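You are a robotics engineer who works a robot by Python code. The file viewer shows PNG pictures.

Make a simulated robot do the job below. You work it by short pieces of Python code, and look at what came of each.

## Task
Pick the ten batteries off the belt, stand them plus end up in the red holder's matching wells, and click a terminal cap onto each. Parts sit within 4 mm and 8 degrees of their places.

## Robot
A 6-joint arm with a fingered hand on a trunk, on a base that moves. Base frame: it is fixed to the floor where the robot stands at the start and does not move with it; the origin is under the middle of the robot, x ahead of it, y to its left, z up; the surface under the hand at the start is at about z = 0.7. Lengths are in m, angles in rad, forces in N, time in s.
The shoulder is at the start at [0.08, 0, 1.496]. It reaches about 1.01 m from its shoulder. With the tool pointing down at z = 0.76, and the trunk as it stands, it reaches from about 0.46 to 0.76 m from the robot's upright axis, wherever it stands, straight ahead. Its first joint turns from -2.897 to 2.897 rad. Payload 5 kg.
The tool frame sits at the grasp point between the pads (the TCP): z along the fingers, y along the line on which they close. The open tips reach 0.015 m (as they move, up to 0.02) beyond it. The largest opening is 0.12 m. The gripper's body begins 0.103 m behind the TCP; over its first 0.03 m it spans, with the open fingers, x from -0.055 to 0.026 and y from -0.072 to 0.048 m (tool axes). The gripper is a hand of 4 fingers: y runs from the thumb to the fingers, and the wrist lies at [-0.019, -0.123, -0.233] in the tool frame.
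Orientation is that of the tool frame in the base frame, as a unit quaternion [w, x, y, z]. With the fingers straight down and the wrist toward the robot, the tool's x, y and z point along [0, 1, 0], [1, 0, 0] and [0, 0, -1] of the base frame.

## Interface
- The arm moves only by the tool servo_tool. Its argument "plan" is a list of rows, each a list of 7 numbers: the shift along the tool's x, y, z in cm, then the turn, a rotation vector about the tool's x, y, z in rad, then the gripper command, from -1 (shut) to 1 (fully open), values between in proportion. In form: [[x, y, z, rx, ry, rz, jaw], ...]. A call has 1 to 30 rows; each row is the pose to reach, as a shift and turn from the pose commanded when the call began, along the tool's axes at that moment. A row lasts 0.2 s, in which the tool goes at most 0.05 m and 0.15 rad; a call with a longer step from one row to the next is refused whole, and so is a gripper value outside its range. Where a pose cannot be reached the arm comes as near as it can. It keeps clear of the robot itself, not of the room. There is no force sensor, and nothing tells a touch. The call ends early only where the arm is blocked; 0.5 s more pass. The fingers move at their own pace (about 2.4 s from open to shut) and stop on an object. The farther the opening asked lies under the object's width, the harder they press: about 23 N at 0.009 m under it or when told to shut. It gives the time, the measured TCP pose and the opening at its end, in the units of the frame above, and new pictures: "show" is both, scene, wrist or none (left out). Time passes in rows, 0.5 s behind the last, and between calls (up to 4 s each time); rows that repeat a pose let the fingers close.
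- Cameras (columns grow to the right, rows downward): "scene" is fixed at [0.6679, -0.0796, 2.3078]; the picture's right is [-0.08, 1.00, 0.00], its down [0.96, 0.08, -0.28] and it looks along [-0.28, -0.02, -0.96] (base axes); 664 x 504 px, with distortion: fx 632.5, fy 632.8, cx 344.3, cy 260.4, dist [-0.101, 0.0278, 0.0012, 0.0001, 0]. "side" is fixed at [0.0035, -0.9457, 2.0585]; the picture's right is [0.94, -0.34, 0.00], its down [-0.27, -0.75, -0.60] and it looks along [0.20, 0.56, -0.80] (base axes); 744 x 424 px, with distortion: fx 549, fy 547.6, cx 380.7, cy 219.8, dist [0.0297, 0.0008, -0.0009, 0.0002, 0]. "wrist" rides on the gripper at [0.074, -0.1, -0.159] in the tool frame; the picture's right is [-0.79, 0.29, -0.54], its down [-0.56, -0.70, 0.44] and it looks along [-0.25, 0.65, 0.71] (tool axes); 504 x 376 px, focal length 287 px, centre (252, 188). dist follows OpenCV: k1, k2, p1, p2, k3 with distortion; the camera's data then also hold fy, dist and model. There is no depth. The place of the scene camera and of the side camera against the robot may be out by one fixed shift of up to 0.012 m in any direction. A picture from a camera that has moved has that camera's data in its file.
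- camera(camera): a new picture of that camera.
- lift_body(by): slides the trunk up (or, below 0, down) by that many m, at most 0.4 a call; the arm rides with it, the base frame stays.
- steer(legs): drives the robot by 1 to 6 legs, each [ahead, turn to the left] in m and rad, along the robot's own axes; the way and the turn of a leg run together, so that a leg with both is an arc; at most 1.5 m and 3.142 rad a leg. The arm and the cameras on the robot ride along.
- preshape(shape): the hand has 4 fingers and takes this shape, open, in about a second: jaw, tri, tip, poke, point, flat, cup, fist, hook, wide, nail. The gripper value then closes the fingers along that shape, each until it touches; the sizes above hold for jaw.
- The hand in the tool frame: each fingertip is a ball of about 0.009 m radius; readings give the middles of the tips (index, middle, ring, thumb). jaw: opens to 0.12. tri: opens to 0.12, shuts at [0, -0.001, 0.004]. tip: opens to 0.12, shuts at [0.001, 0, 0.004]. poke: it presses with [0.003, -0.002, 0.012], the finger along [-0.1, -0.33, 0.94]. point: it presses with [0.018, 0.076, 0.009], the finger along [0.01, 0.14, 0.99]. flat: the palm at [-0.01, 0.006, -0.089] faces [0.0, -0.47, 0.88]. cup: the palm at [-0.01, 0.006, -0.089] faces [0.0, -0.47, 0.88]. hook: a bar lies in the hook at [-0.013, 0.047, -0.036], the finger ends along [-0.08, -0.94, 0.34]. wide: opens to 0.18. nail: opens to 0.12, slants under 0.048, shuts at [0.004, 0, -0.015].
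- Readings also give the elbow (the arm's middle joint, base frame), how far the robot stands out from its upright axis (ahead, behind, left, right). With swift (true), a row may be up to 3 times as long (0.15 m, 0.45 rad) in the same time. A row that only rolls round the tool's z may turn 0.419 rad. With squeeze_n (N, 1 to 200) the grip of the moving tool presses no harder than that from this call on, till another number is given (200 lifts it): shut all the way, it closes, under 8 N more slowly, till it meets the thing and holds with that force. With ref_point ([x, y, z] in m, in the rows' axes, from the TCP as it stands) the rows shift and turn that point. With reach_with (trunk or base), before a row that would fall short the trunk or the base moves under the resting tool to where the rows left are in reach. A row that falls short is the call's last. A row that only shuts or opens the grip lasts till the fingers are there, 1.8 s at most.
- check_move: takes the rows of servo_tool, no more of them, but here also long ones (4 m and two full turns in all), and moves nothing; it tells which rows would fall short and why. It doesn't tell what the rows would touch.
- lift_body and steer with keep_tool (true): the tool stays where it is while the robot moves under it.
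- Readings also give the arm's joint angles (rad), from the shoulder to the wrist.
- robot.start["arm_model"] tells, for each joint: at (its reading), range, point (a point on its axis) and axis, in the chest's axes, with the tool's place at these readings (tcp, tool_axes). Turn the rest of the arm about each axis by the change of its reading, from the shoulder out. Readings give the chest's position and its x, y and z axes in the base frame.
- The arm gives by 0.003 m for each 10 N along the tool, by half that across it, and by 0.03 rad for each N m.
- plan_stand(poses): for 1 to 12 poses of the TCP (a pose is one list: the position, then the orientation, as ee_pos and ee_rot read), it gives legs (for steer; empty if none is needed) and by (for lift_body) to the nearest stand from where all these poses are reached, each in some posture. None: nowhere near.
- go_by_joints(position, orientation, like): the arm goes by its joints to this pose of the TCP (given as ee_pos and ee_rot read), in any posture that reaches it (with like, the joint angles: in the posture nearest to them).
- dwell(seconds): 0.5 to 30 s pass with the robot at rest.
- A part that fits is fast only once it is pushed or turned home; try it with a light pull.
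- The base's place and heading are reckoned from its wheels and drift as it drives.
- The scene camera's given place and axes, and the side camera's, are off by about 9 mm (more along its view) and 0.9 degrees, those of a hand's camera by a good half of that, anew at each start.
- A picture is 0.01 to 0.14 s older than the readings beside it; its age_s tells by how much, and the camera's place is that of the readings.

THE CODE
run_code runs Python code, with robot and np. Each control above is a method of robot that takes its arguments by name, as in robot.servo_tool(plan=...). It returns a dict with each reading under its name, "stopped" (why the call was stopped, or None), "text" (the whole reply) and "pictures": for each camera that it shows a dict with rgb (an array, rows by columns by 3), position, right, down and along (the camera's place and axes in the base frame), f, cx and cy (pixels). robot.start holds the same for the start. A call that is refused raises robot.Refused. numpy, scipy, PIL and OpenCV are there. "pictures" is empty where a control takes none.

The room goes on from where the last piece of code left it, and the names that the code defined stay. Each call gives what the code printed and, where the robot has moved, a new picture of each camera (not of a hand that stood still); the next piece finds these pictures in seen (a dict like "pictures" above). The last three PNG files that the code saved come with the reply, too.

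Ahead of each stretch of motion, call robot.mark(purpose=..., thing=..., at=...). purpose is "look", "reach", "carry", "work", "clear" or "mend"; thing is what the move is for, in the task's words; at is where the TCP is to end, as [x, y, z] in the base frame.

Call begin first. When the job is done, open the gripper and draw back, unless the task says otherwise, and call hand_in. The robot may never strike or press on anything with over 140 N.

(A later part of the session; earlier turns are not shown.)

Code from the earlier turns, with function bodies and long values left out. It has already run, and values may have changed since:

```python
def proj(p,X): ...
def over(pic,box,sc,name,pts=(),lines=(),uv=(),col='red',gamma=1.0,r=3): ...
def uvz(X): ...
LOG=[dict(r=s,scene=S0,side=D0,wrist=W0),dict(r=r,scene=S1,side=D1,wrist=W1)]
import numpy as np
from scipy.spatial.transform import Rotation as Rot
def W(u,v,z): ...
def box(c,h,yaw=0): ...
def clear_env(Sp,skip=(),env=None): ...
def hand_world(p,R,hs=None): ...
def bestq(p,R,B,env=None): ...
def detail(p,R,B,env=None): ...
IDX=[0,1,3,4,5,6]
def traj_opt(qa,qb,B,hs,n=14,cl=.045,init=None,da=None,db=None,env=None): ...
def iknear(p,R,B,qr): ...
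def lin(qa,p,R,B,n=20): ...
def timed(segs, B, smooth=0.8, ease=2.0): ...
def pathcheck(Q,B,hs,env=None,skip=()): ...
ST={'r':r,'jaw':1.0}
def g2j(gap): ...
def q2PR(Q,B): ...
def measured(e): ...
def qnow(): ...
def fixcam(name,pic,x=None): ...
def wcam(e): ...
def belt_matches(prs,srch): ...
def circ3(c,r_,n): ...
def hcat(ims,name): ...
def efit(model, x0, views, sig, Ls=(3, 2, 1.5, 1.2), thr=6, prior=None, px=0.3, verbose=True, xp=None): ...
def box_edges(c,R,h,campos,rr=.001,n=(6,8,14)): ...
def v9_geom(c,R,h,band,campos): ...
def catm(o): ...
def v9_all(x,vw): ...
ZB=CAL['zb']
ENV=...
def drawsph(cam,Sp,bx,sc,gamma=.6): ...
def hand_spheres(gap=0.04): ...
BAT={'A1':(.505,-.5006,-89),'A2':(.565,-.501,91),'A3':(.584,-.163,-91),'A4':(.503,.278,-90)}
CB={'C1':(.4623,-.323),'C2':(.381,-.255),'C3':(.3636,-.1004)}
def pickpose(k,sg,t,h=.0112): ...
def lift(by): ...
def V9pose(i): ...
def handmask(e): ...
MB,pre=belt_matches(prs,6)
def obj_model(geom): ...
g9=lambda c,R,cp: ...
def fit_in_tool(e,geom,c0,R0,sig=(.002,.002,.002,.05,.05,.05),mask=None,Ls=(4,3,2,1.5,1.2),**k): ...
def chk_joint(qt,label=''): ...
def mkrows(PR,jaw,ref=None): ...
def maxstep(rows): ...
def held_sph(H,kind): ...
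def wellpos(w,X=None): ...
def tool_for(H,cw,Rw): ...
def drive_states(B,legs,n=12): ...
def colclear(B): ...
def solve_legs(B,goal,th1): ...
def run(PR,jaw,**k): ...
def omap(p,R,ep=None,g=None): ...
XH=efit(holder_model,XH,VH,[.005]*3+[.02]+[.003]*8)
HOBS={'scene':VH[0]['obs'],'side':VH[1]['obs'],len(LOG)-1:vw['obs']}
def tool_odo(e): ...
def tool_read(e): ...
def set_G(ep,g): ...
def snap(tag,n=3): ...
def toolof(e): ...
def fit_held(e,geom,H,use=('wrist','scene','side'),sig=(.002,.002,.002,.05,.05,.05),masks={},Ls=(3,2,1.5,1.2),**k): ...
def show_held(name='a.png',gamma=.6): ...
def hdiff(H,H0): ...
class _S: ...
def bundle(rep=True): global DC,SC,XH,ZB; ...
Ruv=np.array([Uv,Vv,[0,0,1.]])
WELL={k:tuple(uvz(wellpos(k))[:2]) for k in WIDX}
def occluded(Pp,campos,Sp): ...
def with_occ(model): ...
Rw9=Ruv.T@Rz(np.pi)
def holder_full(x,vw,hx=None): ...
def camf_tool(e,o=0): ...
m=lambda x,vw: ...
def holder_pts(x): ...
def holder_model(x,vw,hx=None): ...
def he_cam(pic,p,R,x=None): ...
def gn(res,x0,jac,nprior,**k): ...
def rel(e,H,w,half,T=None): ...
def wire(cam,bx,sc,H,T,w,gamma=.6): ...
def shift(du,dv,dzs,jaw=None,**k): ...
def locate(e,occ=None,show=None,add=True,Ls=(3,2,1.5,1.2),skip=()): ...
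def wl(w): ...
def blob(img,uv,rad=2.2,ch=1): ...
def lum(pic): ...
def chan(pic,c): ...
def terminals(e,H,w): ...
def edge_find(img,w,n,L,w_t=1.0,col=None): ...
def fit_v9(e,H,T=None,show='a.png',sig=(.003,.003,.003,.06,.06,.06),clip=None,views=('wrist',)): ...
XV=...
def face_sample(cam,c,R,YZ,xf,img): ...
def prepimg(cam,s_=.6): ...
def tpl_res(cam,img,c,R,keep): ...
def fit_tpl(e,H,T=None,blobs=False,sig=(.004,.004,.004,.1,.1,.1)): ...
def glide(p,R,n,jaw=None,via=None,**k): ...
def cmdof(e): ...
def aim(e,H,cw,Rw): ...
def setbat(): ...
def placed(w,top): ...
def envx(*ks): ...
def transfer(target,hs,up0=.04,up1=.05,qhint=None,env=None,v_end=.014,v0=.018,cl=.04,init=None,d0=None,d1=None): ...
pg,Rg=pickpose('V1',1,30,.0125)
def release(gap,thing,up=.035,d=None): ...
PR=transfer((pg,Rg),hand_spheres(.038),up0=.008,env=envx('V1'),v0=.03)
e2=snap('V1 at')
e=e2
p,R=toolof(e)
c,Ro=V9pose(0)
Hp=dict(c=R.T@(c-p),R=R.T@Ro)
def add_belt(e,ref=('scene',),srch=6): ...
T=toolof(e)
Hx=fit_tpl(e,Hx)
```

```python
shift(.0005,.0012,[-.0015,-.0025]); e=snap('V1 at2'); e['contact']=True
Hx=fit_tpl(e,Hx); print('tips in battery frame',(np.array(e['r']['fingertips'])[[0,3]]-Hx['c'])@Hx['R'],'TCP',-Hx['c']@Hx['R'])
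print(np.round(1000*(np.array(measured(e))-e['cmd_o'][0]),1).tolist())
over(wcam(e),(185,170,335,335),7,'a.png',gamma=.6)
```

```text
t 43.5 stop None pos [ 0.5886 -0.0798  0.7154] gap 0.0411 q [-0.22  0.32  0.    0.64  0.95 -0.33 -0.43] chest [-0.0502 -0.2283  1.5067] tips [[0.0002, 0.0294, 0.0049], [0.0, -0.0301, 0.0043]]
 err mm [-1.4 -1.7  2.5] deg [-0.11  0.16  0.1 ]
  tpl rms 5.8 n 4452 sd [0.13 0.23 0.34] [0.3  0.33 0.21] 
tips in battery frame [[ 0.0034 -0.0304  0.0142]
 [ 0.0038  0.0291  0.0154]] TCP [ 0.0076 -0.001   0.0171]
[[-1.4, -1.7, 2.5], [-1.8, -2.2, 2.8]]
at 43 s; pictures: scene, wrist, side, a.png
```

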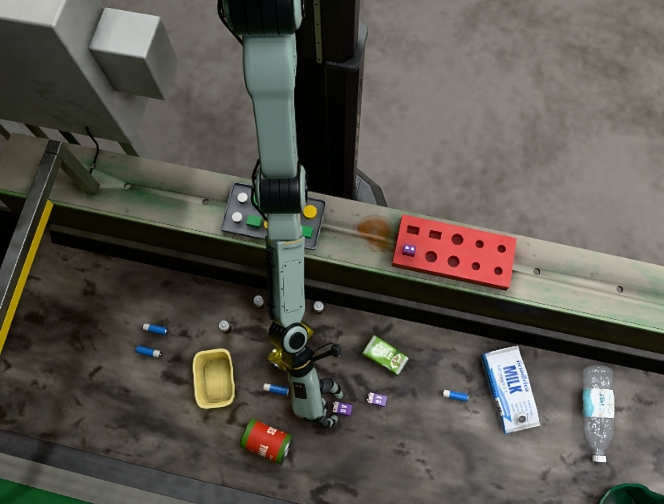

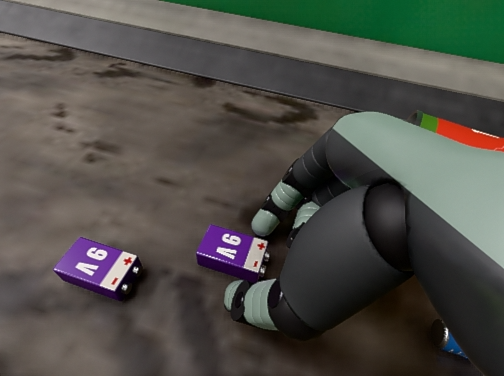

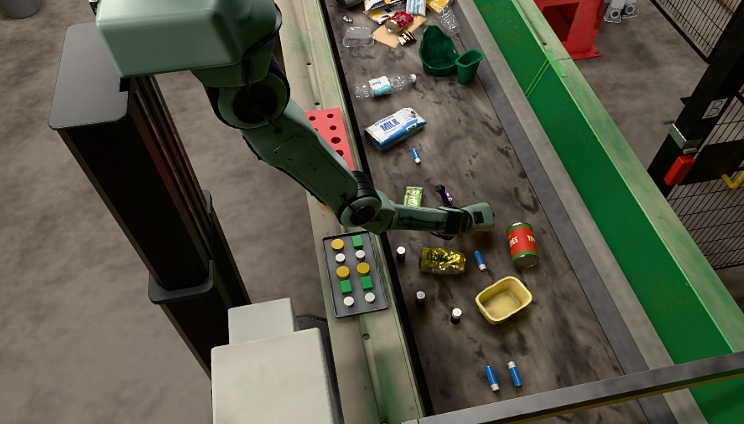

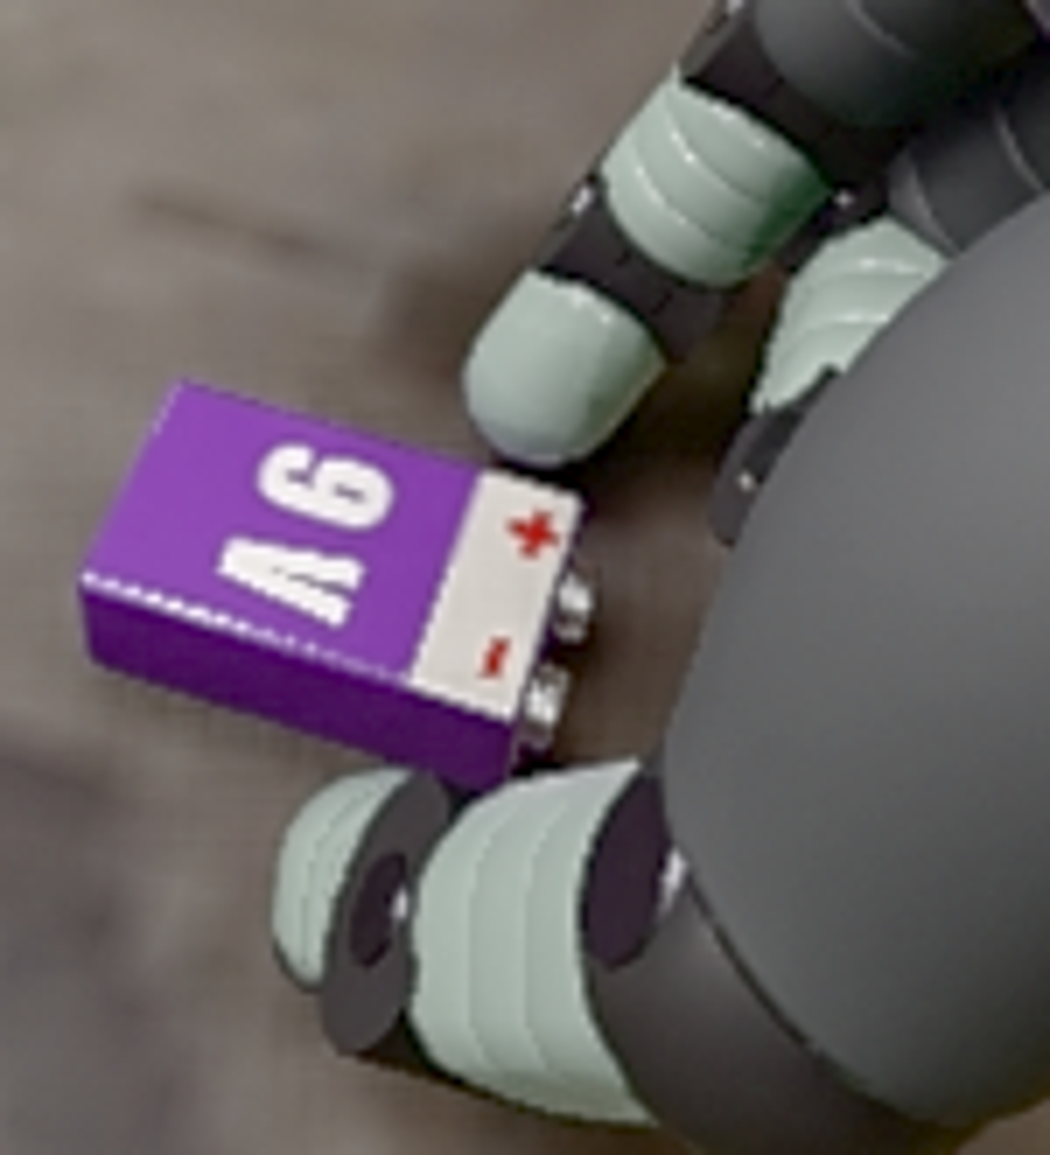

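```python
run([ST['cmd']]*2,-1,squeeze_n=15); e=snap('V1 shut'); e['contact']=True
HELD=fit_tpl(e,dict(c=Hx['c']+[0,-.002,0],R=Hx['R'])); print(hdiff(HELD,Hx)); print('tips in battery frame',(np.array(e['r']['fingertips'])[[0,3]]-HELD['c'])@HELD['R'])
tipb=(np.array(e['r']['fingertips'])[[0,3]]-HELD['c'])@HELD['R']
assert abs(tipb[:,0]).max()<.0065 and tipb[:,2].max()<.019
ENV.pop('V1',None)
OFFH=W(-.0012,-.0007,-.0003)   # tool minus command, as seen at the holder
pt,Rt=tool_for(HELD,wellpos('r1')+[0,0,.0225+.005],Rw9); pt=pt-OFFH
print(detail(pt,Rt,ST['base']),clear_env(hand_world(pt-[0,0,.024],Rt,hand_spheres(.034))))
hs=np.r_[hand_spheres(.026),held_sph(HELD,'V')]
PR=transfer((pt,Rt),hs,up0=.04,up1=.035,v0=.015)
robot.mark(purpose='carry',thing='9 V battery',at=list(map(float,pt-[0,0,.024])))
run(PR,-1); e=snap('r1 hover',5)
def envsph():
    L=[]
    for k,(c,h,y) in ENV.items():
        if k.startswith('in_'):
            for z in np.arange(.935,c[2]+h[2],.008): L.append(np.r_[W(c[0],c[1],z),max(h[:2])+.004])
    return np.array(L).reshape(-1,4)
def occ_of(e,H=None,kind=None):
    gap=np.linalg.norm(np.diff(np.array(e['r']['fingertips'])[[0,3]],axis=0))-.018; hs=hand_spheres(gap)[:-8]
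    if H is not None: hs=np.r_[hs,held_sph(H,kind)]
    return np.r_[hand_world(*toolof(e),hs)+[0,0,0,.002],envsph()]
locate(e,occ_of(e,HELD,'V'))
Hx=fit_tpl(e,HELD); print(hdiff(Hx,HELD),rel(e,Hx,'r1',.0225)); terminals(e,Hx,'r1')
Hx=fit_tpl(e,Hx,blobs=True); print(hdiff(Hx,HELD),rel(e,Hx,'r1',.0225))
def wview(e,w,name='a.png',L=None):
    ims=[]
    for c,hw,sc in (('scene',16,16),('side',16,16),('wrist',50,5.1)):
        cam=wcam(e) if c=='wrist' else fixcam(c,e[c]); u=proj(cam,wellpos(w)+[0,0,.018])[0].astype(int)
        ln=L or [wl(w) if w[0]=='r' else np.r_[circ3(wellpos(w),XH[6] if w[0]=='c' else XH[7],30)[0],circ3(wellpos(w),XH[6] if w[0]=='c' else XH[7],30)[0][:1]]]
        ims.append(over(cam,(u[0]-hw,u[1]-hw,u[0]+hw,u[1]+hw),sc,None,lines=ln,gamma=.6))
    hcat(ims,name)
wview(e,'r1')
```

```text
t 45.6 stop None pos [ 0.5879 -0.0803  0.7149] gap 0.0226 q [-0.22  0.32  0.    0.64  0.96 -0.33 -0.43] chest [-0.0498 -0.228   1.5066] tips [[0.0021, 0.0177, 0.0037], [0.0023, -0.0234, 0.0036]]
 err mm [-2.1 -2.2  2. ] deg [-0.11  0.16  0.1 ]
  tpl rms 5.5 n 4432 sd [0.13 0.23 0.34] [0.3  0.33 0.22] 
c [ 0.0117 -0.0028  0.0141] d_mm [ 0.5 -2.  -0.9] d_deg [-0.3 -0.8  0.6]
tips in battery frame [[ 0.0041 -0.0208  0.0131]
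 [ 0.0043  0.0203  0.0139]]
sc 0.90 z 1.51 q [-1.95 -0.4   0.    2.08 -1.09 -1.32  0.08] env 0.071 cbox/7 col 0.026 (0.007717754832714816, 'holder', 9)
  q goal [-1.95 -0.4   0.    2.08 -1.09 -1.32  0.08] cost 0.36 rows 25 arm (0.062, 'tray', 11, 4) hand (0.003, 'holder', 54, 24) col 0.026 jm 0.33 q4min 0.67 |q6|min 0.33
  mid-path rows 80 arm (0.062, 'tray', 11, 4) hand (0.035, 'in_r2', 57, 75) col 0.026 jm 0.32 q4min 0.94 |q6|min 0.46
t 51.0 stop None pos [0.1821 0.0674 0.975 ] gap 0.0211 q [-1.95 -0.4   0.    2.07 -1.1  -1.32  0.09] chest [-0.0497 -0.2273  1.508 ] tips [[0.0013, 0.0179, 0.0055], [0.0034, -0.0229, 0.003]]
 err mm [-0.9 -0.  -0.1] deg [-0.15 -0.22 -0.22]
  locate n 495 corr mm [-1.  -1.  -0.2] [1.7 1.6 1.7] sd [0.16 0.07 0.07] tool-cmd [-1.3 -1.3 -0.5]
  tpl rms 10.1 n 4442 sd [0.13 0.25 0.37] [0.27 0.32 0.21] 
c [ 0.0118 -0.0011  0.0157] d_mm [0.1 1.8 1.6] d_deg [ 1.2 -0.3  1.9] foot du,dv,dz mm [1.5 1.5 3.9] lean deg [-0.5 -1. ] yaw -2.0
  terminals model [[1.3, 7.0, 52.0], [0.8, -5.8, 51.8]] scene [[-0.0, 6.3, 52.0], [-0.5, -6.2, 52.0]] side [[0.2, 6.7, 52.0], [0.0, -5.3, 52.0]]
  tpl rms 10.2 n 4452 sd [0.07 0.1  0.13] [0.22 0.23 0.13] [ 0.5  0.8 -0.7  0.9  0.2  0.  -0.3  1.8]
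c [ 0.0121 -0.0016  0.0149] d_mm [0.3 1.3 0.8] d_deg [ 1.4 -0.8  2.2] foot du,dv,dz mm [0.9 1.  4.1] lean deg [-1.1 -1.2] yaw -2.4
at 51 s; pictures: scene, wrist, side, a.png
```

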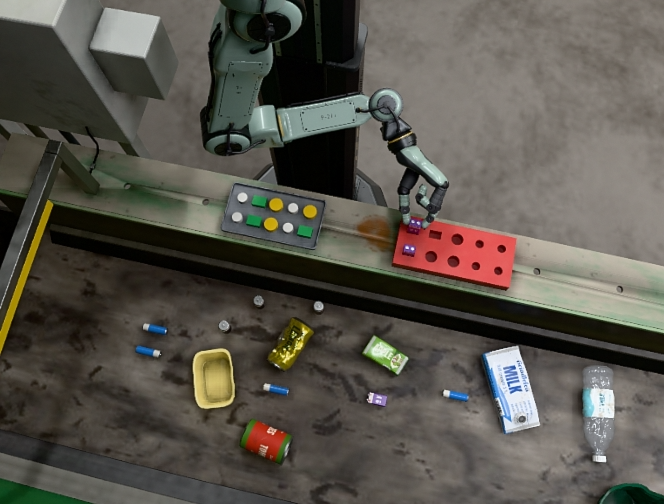

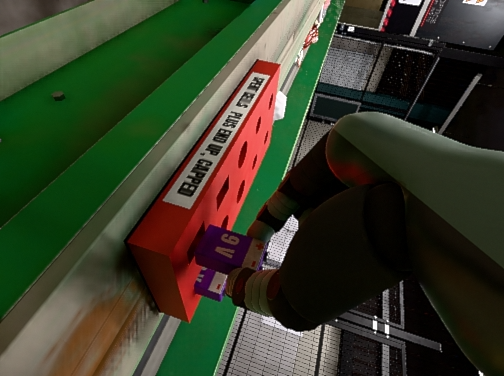

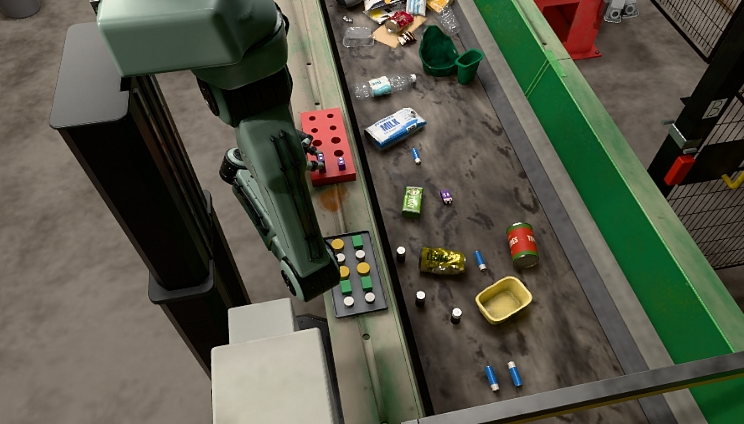

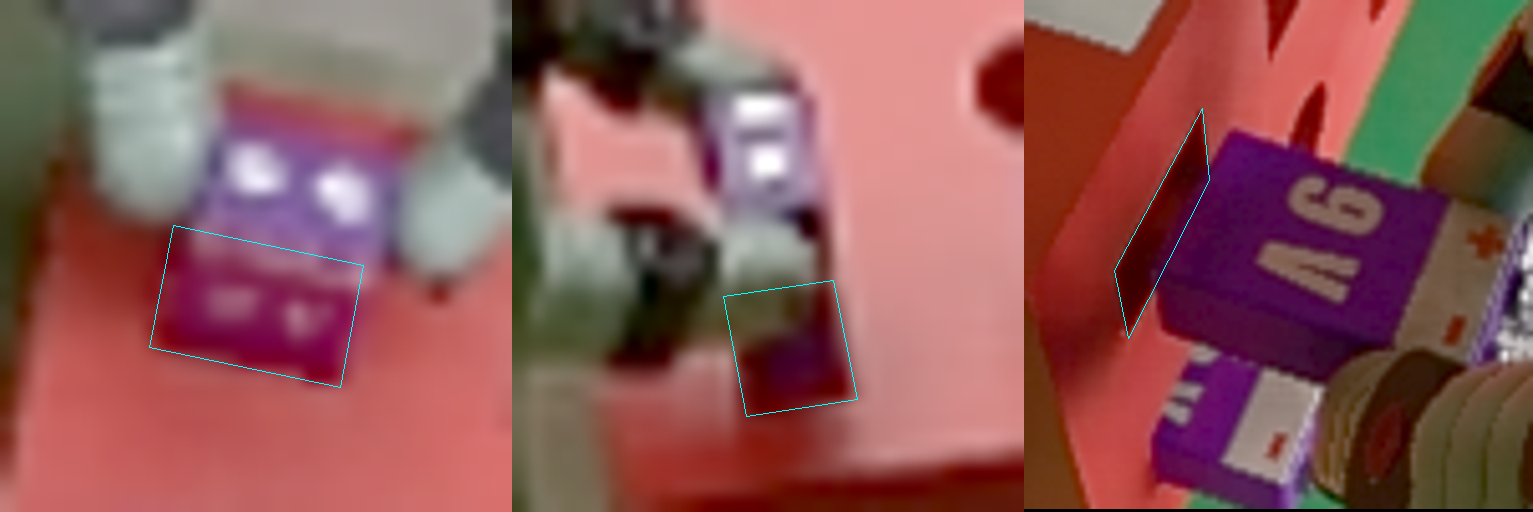

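```python
HELD=Hx
pt,Rt=aim(e,HELD,wellpos('r1')+W(.0003,0,.0225+.002),Rw9)
run(glide(pt,Rt,2),-1); e=snap('r1 hover2',5); locate(e,occ_of(e,HELD,'V'),add=False)
Hx=fit_tpl(e,HELD); print(hdiff(Hx,HELD),rel(e,Hx,'r1',.0225)); terminals(e,Hx,'r1')
Hx=fit_tpl(e,Hx,blobs=True); print(hdiff(Hx,HELD),rel(e,Hx,'r1',.0225)); wview(e,'r1')
```

```text
t 51.9 stop None pos [0.1812 0.0678 0.9726] gap 0.0212 q [-1.92 -0.42  0.    2.09 -1.06 -1.27  0.04] chest [-0.0497 -0.2274  1.508 ] tips [[0.0013, 0.0179, 0.0055], [0.0034, -0.0229, 0.003]]
 err mm [-1.8  0.9 -0.5] deg [-0.05 -0.42 -0.13]
  locate n 487 corr mm [-0.6 -0.2 -0.7] [0.6 1.  2. ] sd [0.16 0.07 0.08] tool-cmd [-1.4 -0.2 -1. ]
  tpl rms 10.5 n 4452 sd [0.14 0.26 0.39] [0.28 0.34 0.22] 
c [ 0.0116 -0.0007  0.0162] d_mm [-0.4  0.8  1.3] d_deg [-0.6  0.5 -0.4] foot du,dv,dz mm [1.3 2.  1.2] lean deg [ 0.4 -0.1] yaw 0.7
  terminals model [[1.6, 8.4, 49.2], [1.8, -4.4, 49.1]] scene [[0.2, 7.6, 49.2], [0.2, -5.1, 49.2]] side [[0.4, 8.3, 49.2], [0.7, -4.8, 49.2]]
  tpl rms 10.6 n 4452 sd [0.07 0.1  0.13] [0.23 0.25 0.14] [ 0.1  0.6 -0.4  0.9  0.4  0.6 -0.4  0.2]
c [ 0.0119 -0.0013  0.0152] d_mm [-0.2  0.2  0.3] d_deg [-0.3 -0.1 -0. ] foot du,dv,dz mm [0.7 1.5 1.4] lean deg [-0.2 -0.2] yaw 0.3
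at 52 s; pictures: scene, wrist, side, a.png
```

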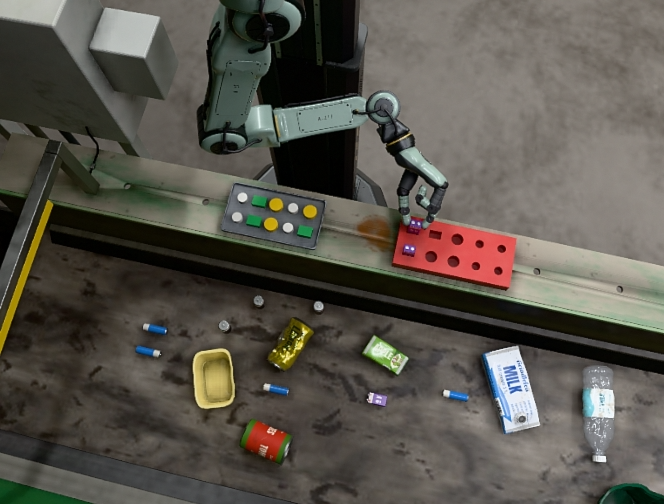

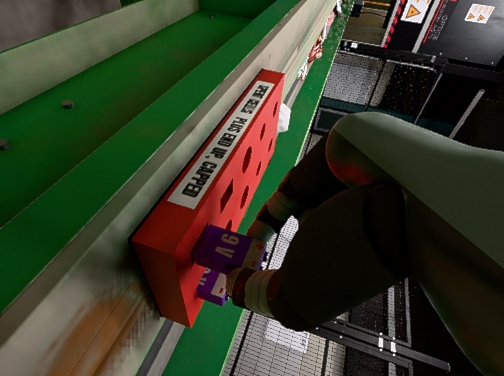

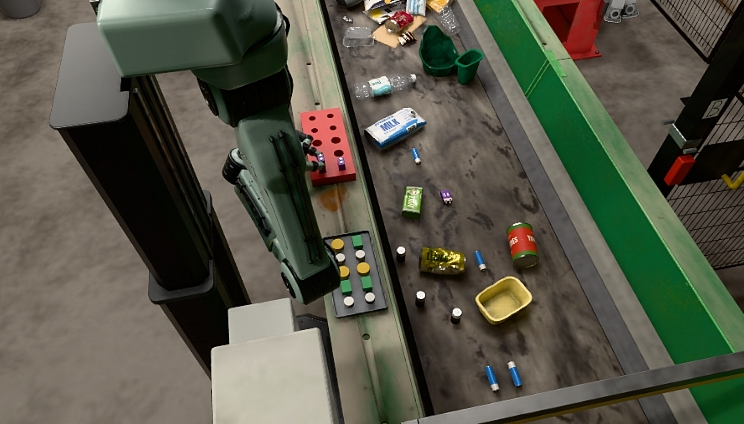

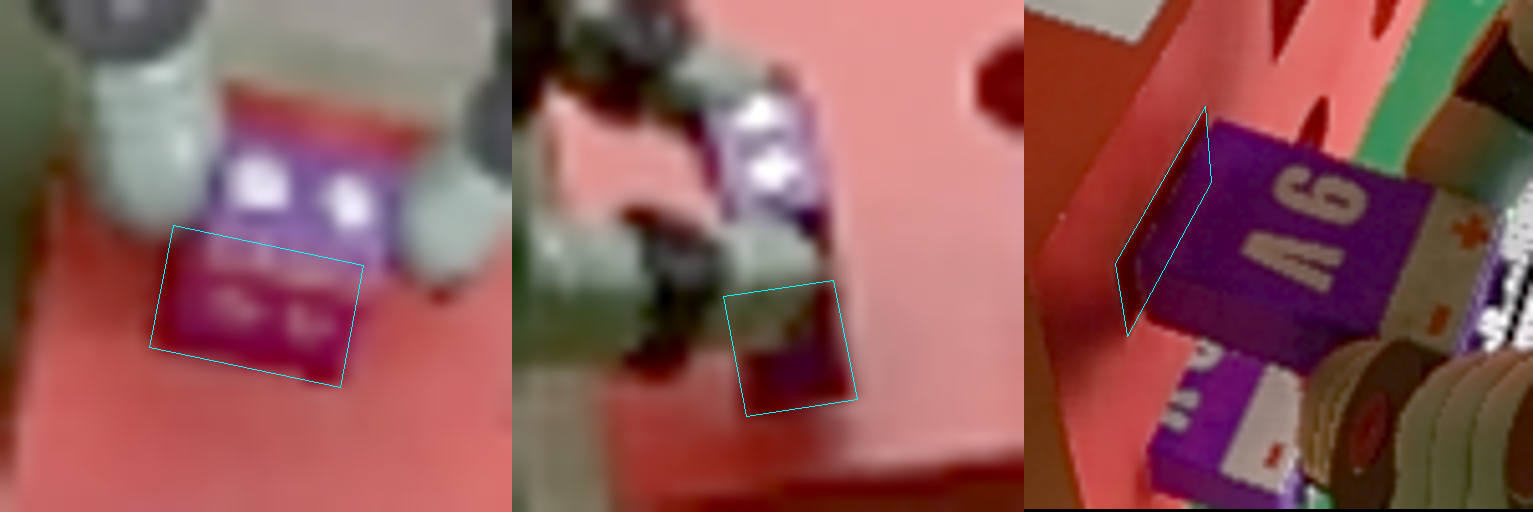

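```python
prev=None
for i in range(9,len(LOG)):
    E=LOG[i]
    if 'tool' not in E and i not in (18,19):
        locate(E,add=False)
    qr=np.array(E['r']['joint angles']); qc=iknear(*cmdof(E),ST['base'],qr); qv=iknear(*toolof(E),ST['base'],qr)
    print(i,E['tag'].ljust(10),'dq',np.round(1000*(qc-prev)[IDX]).astype(int) if prev is not None else '','| vis',np.round(1000*(qv-qc)[IDX],1),'| enc',np.round(1000*(qr-qc)[IDX],1)); prev=qc
```

```text
9 stand2     dq  | vis [-9.  -1.  -0.2 -3.3 -8.2  2.1] | enc [ 0.7  0.3 -4.6 -3.3 -1.7  4. ]
10 r2 hover   dq [  14   11 -277  -98   87  267] | vis [-3.1 -0.9 -0.9 -0.5 -2.  -0.8] | enc [ 6.  -1.6 -5.9 -2.1  8.5  1.8]
  locate n 286 corr mm [-0.   0.5 -0.1] [-0.3  2.6 -0.5] sd [0.11 0.08 0.05] tool-cmd [-0.4  0.6  2.2]
11 r2 in 5    dq [ -1   6 -40 -14   9  37] | vis [-7.2 -2.2  7.5  0.5 -7.1 -4.4] | enc [ 3.1 -0.1  1.4 -1.6  3.9 -1. ]
  locate n 288 corr mm [-0.3 -0.1 -0.7] [-0.1  2.3 -0.5] sd [0.11 0.08 0.05] tool-cmd [-0.5  0.7 -0.7]
12 r2 hover2  dq [  4  -3  24   9  -2 -23] | vis [-5.6 -0.9  1.1  3.2 -4.2 -2.2] | enc [ 5.  -1.4 -3.5 -0.7  5.7  1.4]
13 r2 hover3  dq [  15  -10   16   38   35 -114] | vis [ -9.    0.1   0.6   0.9 -11.9   6.6] | enc [ 2.1  0.5 -3.7  0.8  0.7  3.4]
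  locate n 286 corr mm [-0.7 -0.5 -0.5] [-0.5  2.5  0.1] sd [0.11 0.09 0.05] tool-cmd [-0.4  0.4 -0.5]
14 r2 in      dq [  5  -1 -12   6  16 -15] | vis [ -7.3   2.3   1.    4.7 -13.9   2.7] | enc [ 1.7  2.2 -4.1  0.  -3.   6.5]
  locate n 300 corr mm [-1.4 -0.6  0.2] [1.2 0.4 0.7] sd [0.11 0.09 0.04] tool-cmd [-0.9  0.1 -0.1]
15 r2 down    dq [ -2   7 -54 -22  12  50] | vis [-10.3   1.1   1.9   3.4 -15.9   4.3] | enc [ 0.6  1.7 -4.6  1.2 -5.4  5.8]
  locate n 528 corr mm [-2.3 -0.4 -0.8] [1.  2.3 1.4] sd [0.1  0.08 0.04] tool-cmd [-2.4  0.3 -1.4]
16 r2 done    dq [   0  -13  112   46  -31 -104] | vis [-15.9   2.2  -1.2   2.  -19.3   8.4] | enc [-3.4  2.9 -6.1  0.5 -7.   7.6]
17 V1 at      dq [ 1577   743 -1345  2140   799  -326] | vis [  5.5 -18.7  36.  -24.4 -11.9  21.1] | enc [  6.5  -2.    1.6   9.6  -0.7 -15. ]
18 V1 at2     dq [ -3  12 -30  39  12 -40] | vis [  4.6 -15.5  36.8 -48.  -18.   45.2] | enc [ 7.   3.5 -1.5 -5.8 -7.8 -0.8]
19 V1 shut    dq [0 0 0 0 0 0] | vis [  5.1 -12.1  26.9 -33.9 -14.2  30.3] | enc [ 5.   3.5 -3.5 -1.8 -5.8 -3.8]
20 r1 hover   dq [-1724  -722  1435 -2049 -1000   507] | vis [-9.1 -0.9 -2.  -4.3 -8.   5.4] | enc [ 0.7 -0.4 -7.7 -3.8 -0.6  5.4]
21 r1 hover2  dq [ 24 -20  24  43  47 -46] | vis [-9.6  1.3 -6.5 -8.1 -6.2  8.9] | enc [  1.5   1.5 -12.5  -9.3   1.6   8.6]
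at 52 s; pictures: none, as the robot has not moved
```

```python
HELD=Hx
def chk9(tag,w,show=True):
    e=snap(tag,5); locate(e,occ_of(e,HELD,'V'),add=False)
    Hx=fit_tpl(e,HELD,blobs=True); print(hdiff(Hx,HELD),rel(e,Hx,w,.0225))
    if show: wview(e,w)
    return e,Hx
shift(-.0004,-.0013,[.0005,0]); e,Hx=chk9('r1 hover3','r1')
```

```text
t 52.4 stop None pos [0.181  0.0658 0.9733] gap 0.0212 q [-1.93 -0.42  0.    2.09 -1.06 -1.28  0.04] chest [-0.0497 -0.2274  1.508 ] tips [[0.0013, 0.0179, 0.0055], [0.0021, -0.023, 0.0022]]
 err mm [-1.5  0.1  0.2] deg [ 0.05 -0.43 -0.07]
  locate n 489 corr mm [-0.9  0.4 -0.3] [1.  0.4 0.9] sd [0.16 0.07 0.08] tool-cmd [-1.8  0.1 -0.1]
  tpl rms 10.3 n 4452 sd [0.07 0.1  0.13] [0.23 0.25 0.14] [ 0.3  0.3 -2.1  0.7  1.   1.   1.1  1.3]
c [ 0.0114 -0.0017  0.0153] d_mm [-0.5 -0.4  0. ] d_deg [ 0.5  0.  -1.8] foot du,dv,dz mm [ 0.2 -0.5  2.8] lean deg [-0.2  1.5] yaw 0.8
at 52 s; pictures: scene, wrist, side, a.png
```

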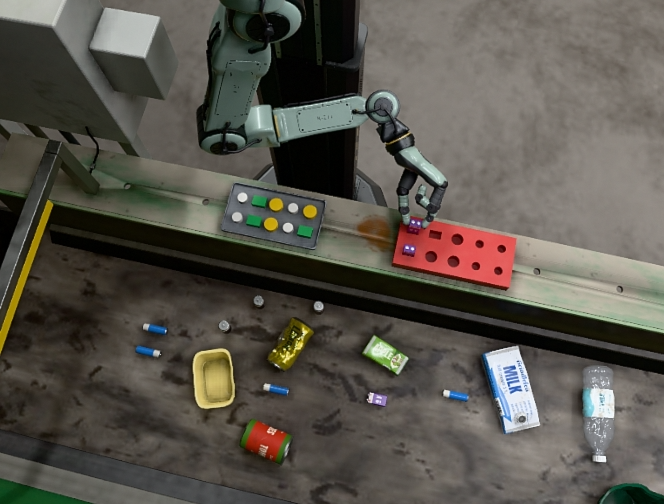

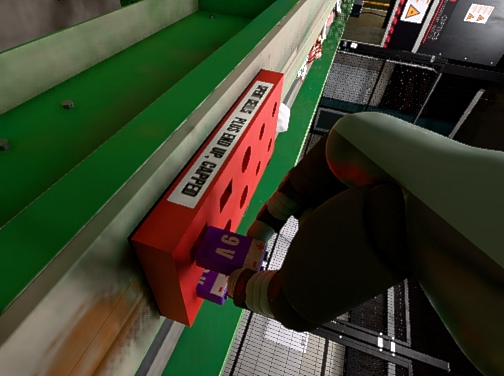

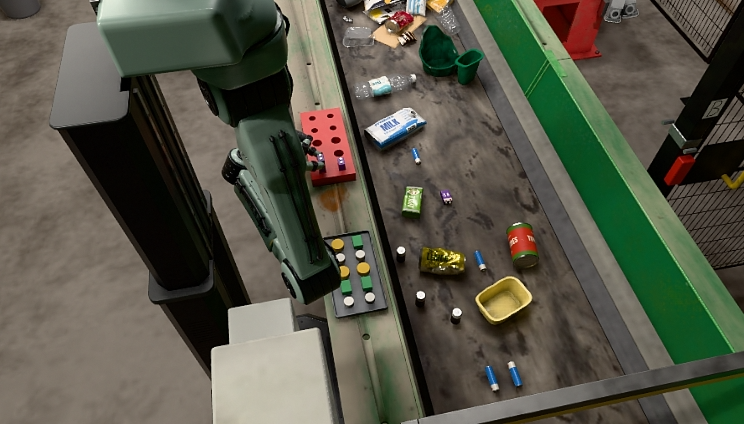

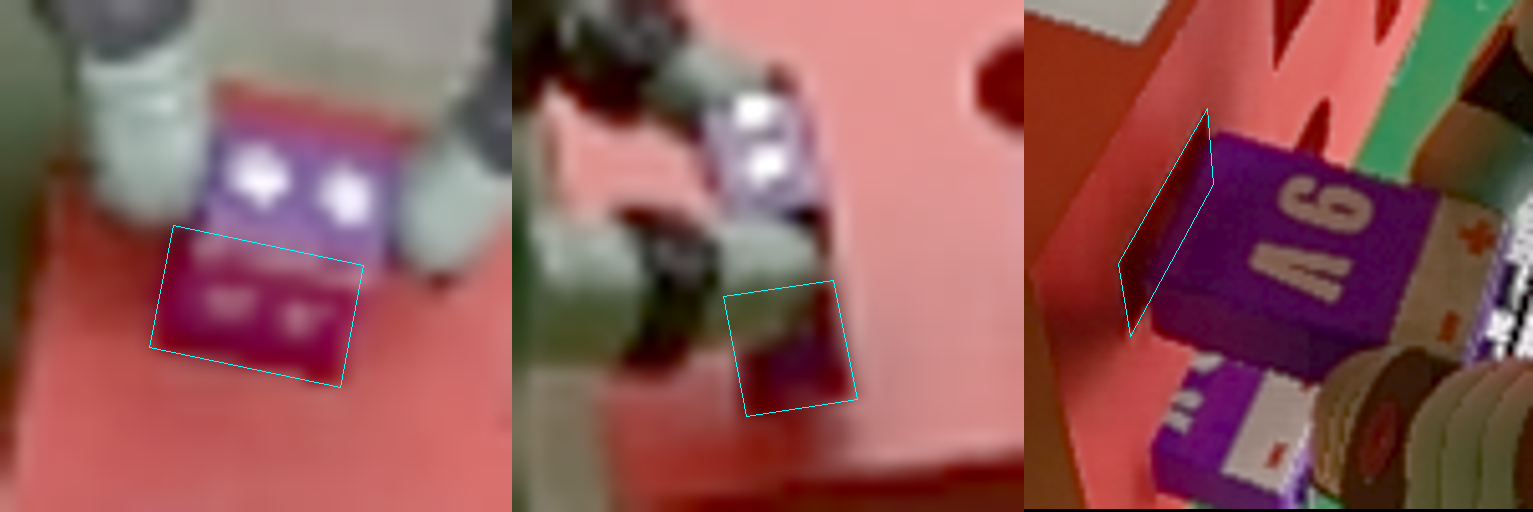

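```python
shift(.0002,0,[-.0015,-.0035,-.0055]); e,Hx=chk9('r1 in','r1')
```

```text
t 53.5 stop None pos [0.18   0.0668 0.9689] gap 0.0212 q [-1.93 -0.42  0.    2.08 -1.06 -1.27  0.06] chest [-0.0497 -0.2272  1.5081] tips [[0.0013, 0.0179, 0.0055], [0.0009, -0.0218, 0.0032]]
 err mm [-2.6  1.2  1.3] deg [ 0.1  -0.43 -0.17]
  locate n 488 corr mm [-1.4 -0.1  0.3] [1.3 0.8 2.3] sd [0.16 0.07 0.08] tool-cmd [-2.6 -0.3  0.9]
  tpl rms 12.7 n 4452 sd [0.08 0.1  0.13] [0.23 0.25 0.14] [ 0.8  1.2 -1.2 -0.1  0.3  0.1  0.7  0.9]
c [ 0.0103 -0.0015  0.0154] d_mm [-1.6 -0.1  0.2] d_deg [ 0.7 -1.6 -2.9] foot du,dv,dz mm [ 0.9 -0.9 -0.8] lean deg [-2.   2.4] yaw 1.2
at 53 s; pictures: scene, wrist, side, a.png
```

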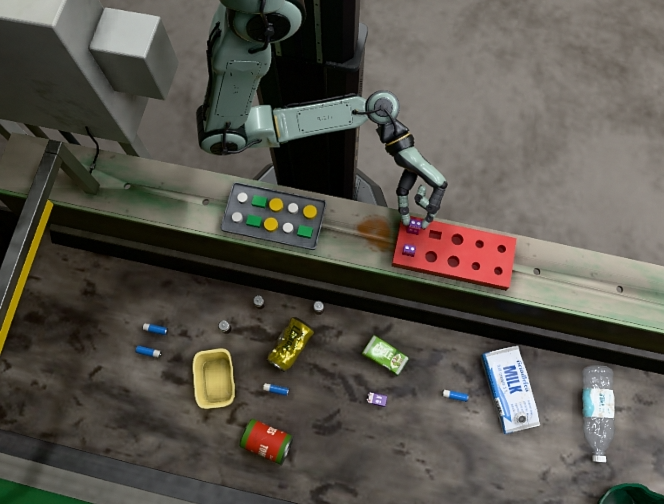

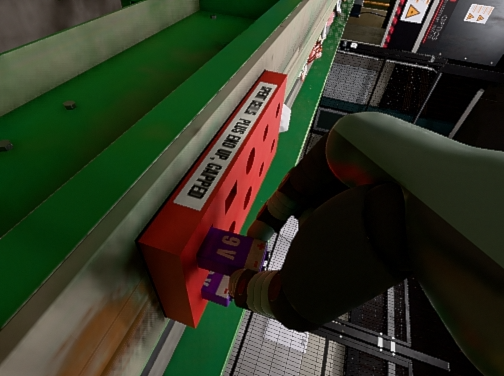

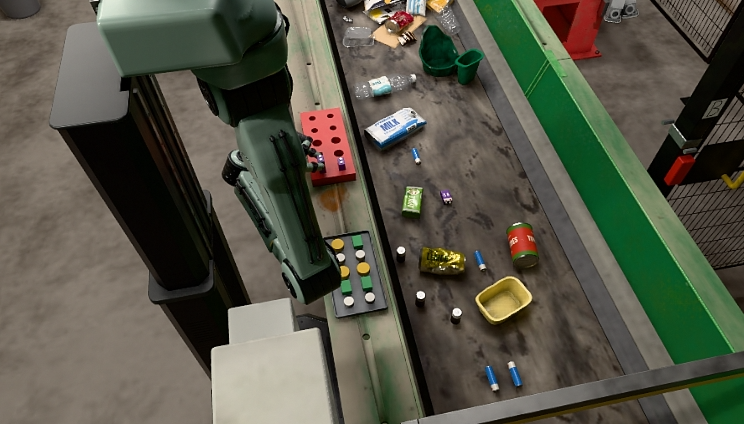

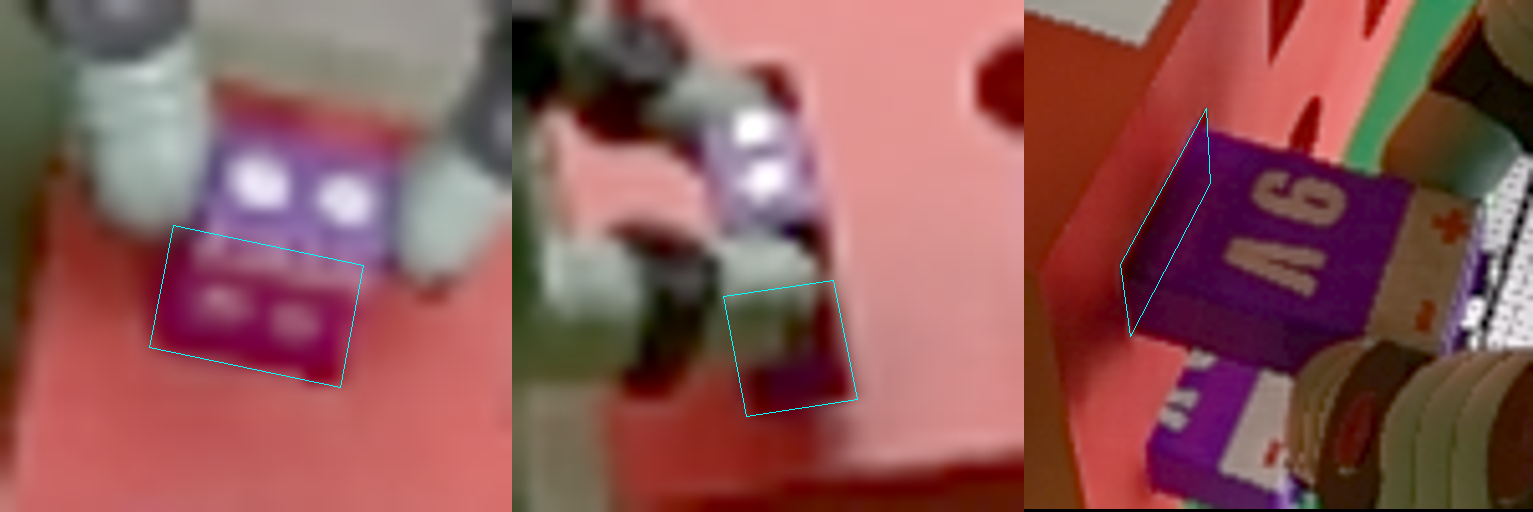

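```python
p,R=ST['cmd']; run([(p+W(-.0004,.0005,.0006),R),(p+W(-.0008,.0011,.0006),R),(p+W(-.0008,.0011,0),R)],-1); e,Hx=chk9('r1 in2','r1')
```

```text
t 54.6 stop None pos [0.1799 0.0673 0.9689] gap 0.0215 q [-1.93 -0.42  0.    2.08 -1.06 -1.27  0.06] chest [-0.0498 -0.2273  1.508 ] tips [[0.0013, 0.0179, 0.0055], [0.0014, -0.0232, 0.0032]]
 err mm [-2.1  0.5  1.3] deg [ 0.   -0.43 -0.23]
  locate n 485 corr mm [-1.1 -0.5  0.3] [1.4 1.2 2.5] sd [0.16 0.07 0.08] tool-cmd [-1.9 -1.   0.9]
  tpl rms 11.8 n 4452 sd [0.08 0.1  0.13] [0.24 0.25 0.14] [ 0.3  0.9  0.4  0.4 -0.2  0.4  0.8  0.9]
c [ 0.0104 -0.0017  0.0154] d_mm [-1.5 -0.4  0.1] d_deg [-0.1 -1.8 -2.6] foot du,dv,dz mm [ 0.8 -0.6 -0.9] lean deg [-2.1  1.8] yaw 1.8
at 55 s; pictures: scene, wrist, side, a.png
```

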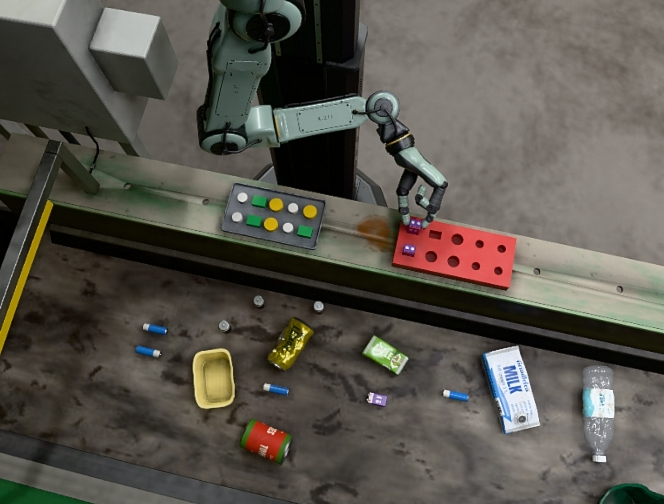

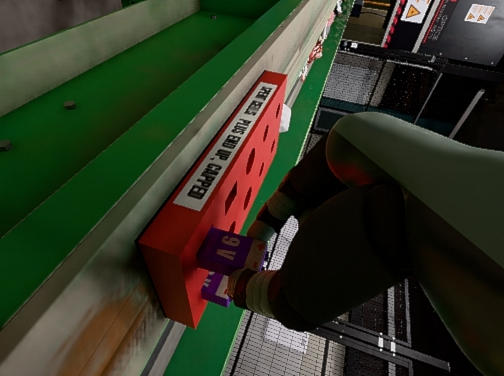

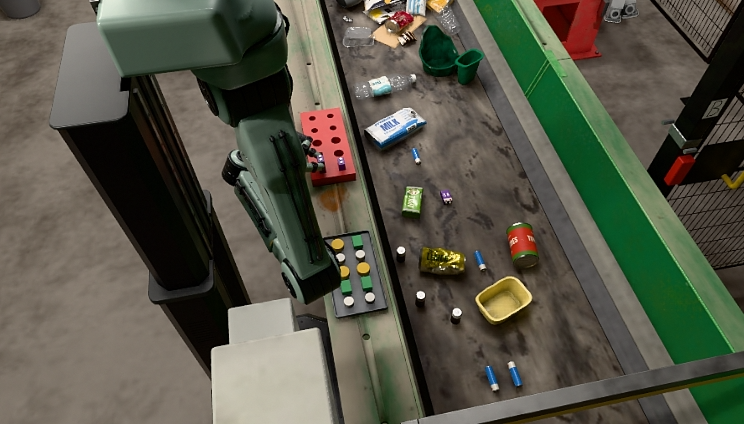

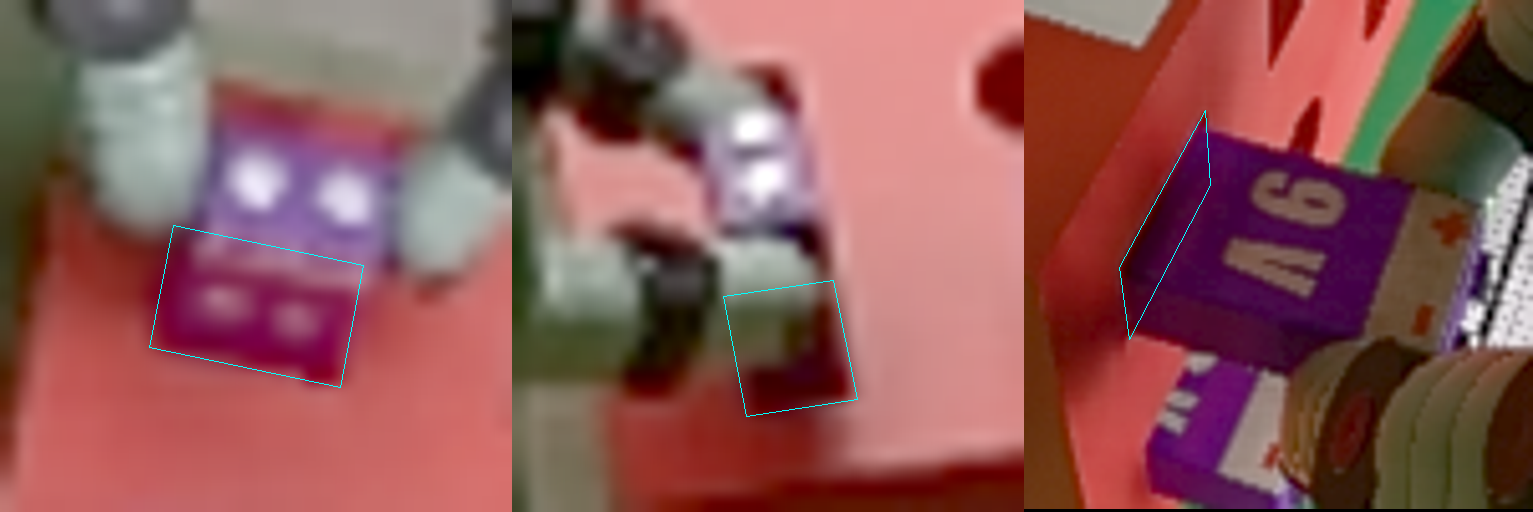

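```python
robot.mark(purpose='mend',thing='9 V battery',at=list(map(float,ST['cmd'][0]+[0,0,-.016])))
p,R=ST['cmd']; run([(p+W(0,-.0002,.002),R),(p+W(-.0003,-.0004,.0035),R)],-1); HELD=Hx; e,Hx=chk9('r1 up','r1')
```

```text
t 55.5 stop None pos [0.1789 0.0667 0.9717] gap 0.0235 q [-1.94 -0.42  0.    2.09 -1.06 -1.28  0.05] chest [-0.0498 -0.2273  1.508 ] tips [[0.0031, 0.0185, 0.0043], [0.0023, -0.0234, 0.0034]]
 err mm [-2.8  0.2  0.6] deg [ 0.01 -0.33 -0.23]
  locate n 486 corr mm [-1.4 -0.9 -0.3] [1.  1.5 1.6] sd [0.16 0.07 0.08] tool-cmd [-2.3 -0.8  0.2]
  tpl rms 10.2 n 4452 sd [0.08 0.1  0.13] [0.24 0.25 0.14] [-0.1  0.7 -0.2  0.2  0.   0.2  0.6  1.1]
c [ 0.0115 -0.0019  0.0149] d_mm [ 1.1 -0.2 -0.5] d_deg [-0.6  1.   1.7] foot du,dv,dz mm [-1.3 -0.5  1.3] lean deg [-0.9  0.2] yaw 1.4
at 55 s; pictures: scene, wrist, side, a.png
```

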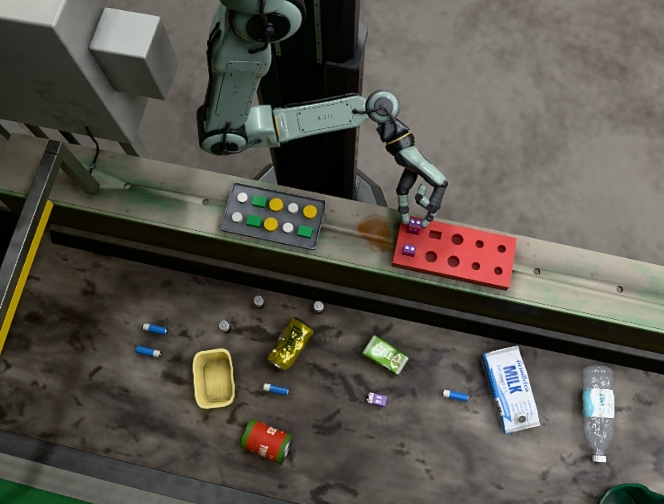

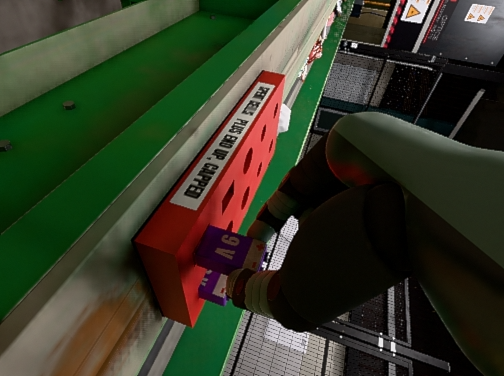

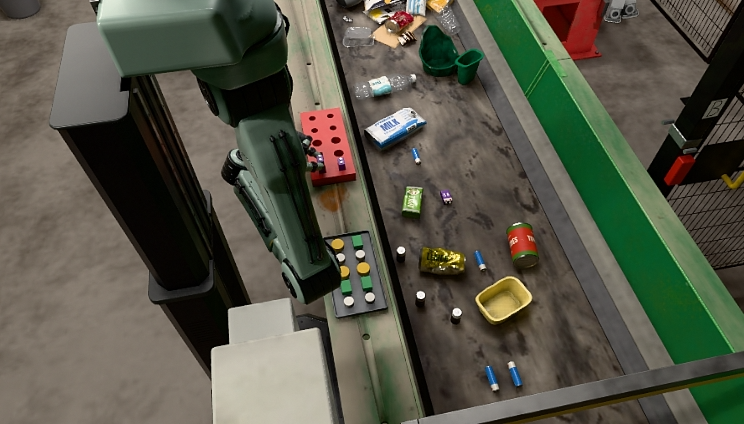

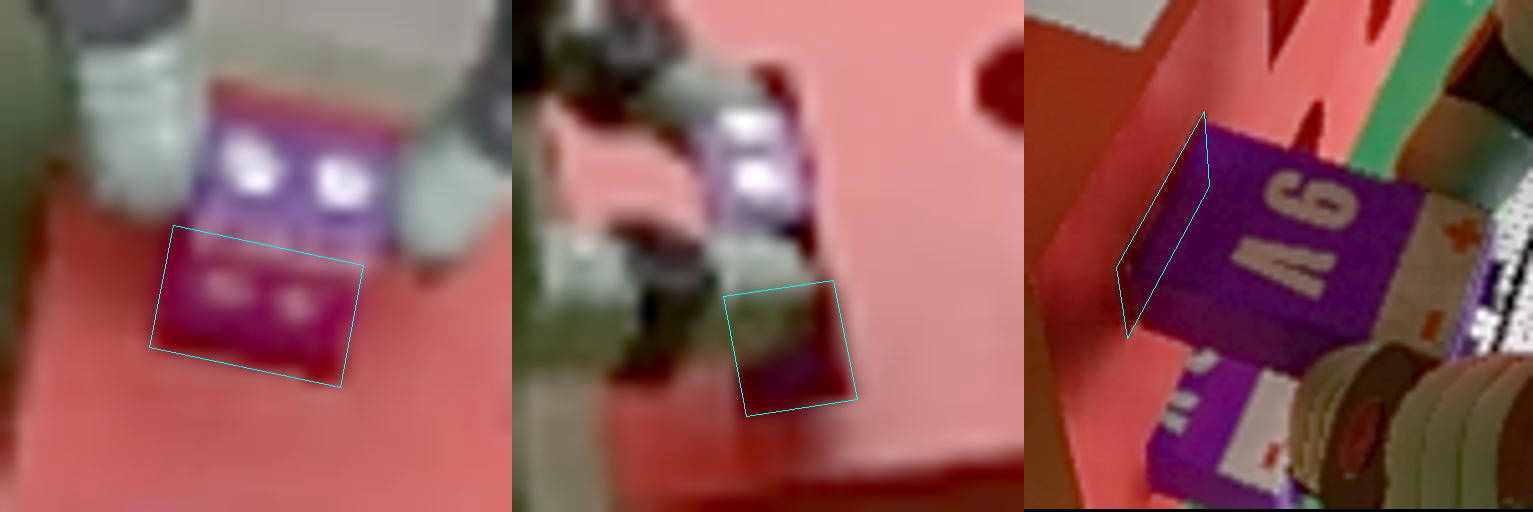

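```python
HELD=Hx
pt,Rt=aim(e,HELD,wellpos('r1')+W(-.0006,0,.0225),Rw9)
run([(pt+[0,0,z],Rt) for z in (.0014,.0003,-.001,-.0022)],-1); e,Hx=chk9('r1 in3','r1')
```

```text
t 56.5 stop None pos [0.1806 0.0667 0.9683] gap 0.0234 q [-1.92 -0.41  0.    2.08 -1.05 -1.29  0.07] chest [-0.0497 -0.2273  1.508 ] tips [[0.0016, 0.0179, 0.0047], [0.0023, -0.0234, 0.0034]]
 err mm [-2.5 -0.1  0.6] deg [ 0.05 -0.25 -0.15]
  locate n 485 corr mm [-0.8 -0.8  0. ] [0.6 2.  1.8] sd [0.16 0.07 0.08] tool-cmd [-2.  -1.2  0.4]
  tpl rms 13.3 n 4452 sd [0.08 0.1  0.13] [0.23 0.25 0.14] [ 0.3 -0.5  0.4  1.1  0.9  0.5  0.9  0.6]
c [ 0.0111 -0.0017  0.0151] d_mm [-0.3  0.2  0.2] d_deg [ 0.2 -0.9 -0.2] foot du,dv,dz mm [ 0.3 -0.2 -1.9] lean deg [-0.7  0.2] yaw -0.0
at 57 s; pictures: scene, wrist, side, a.png
```

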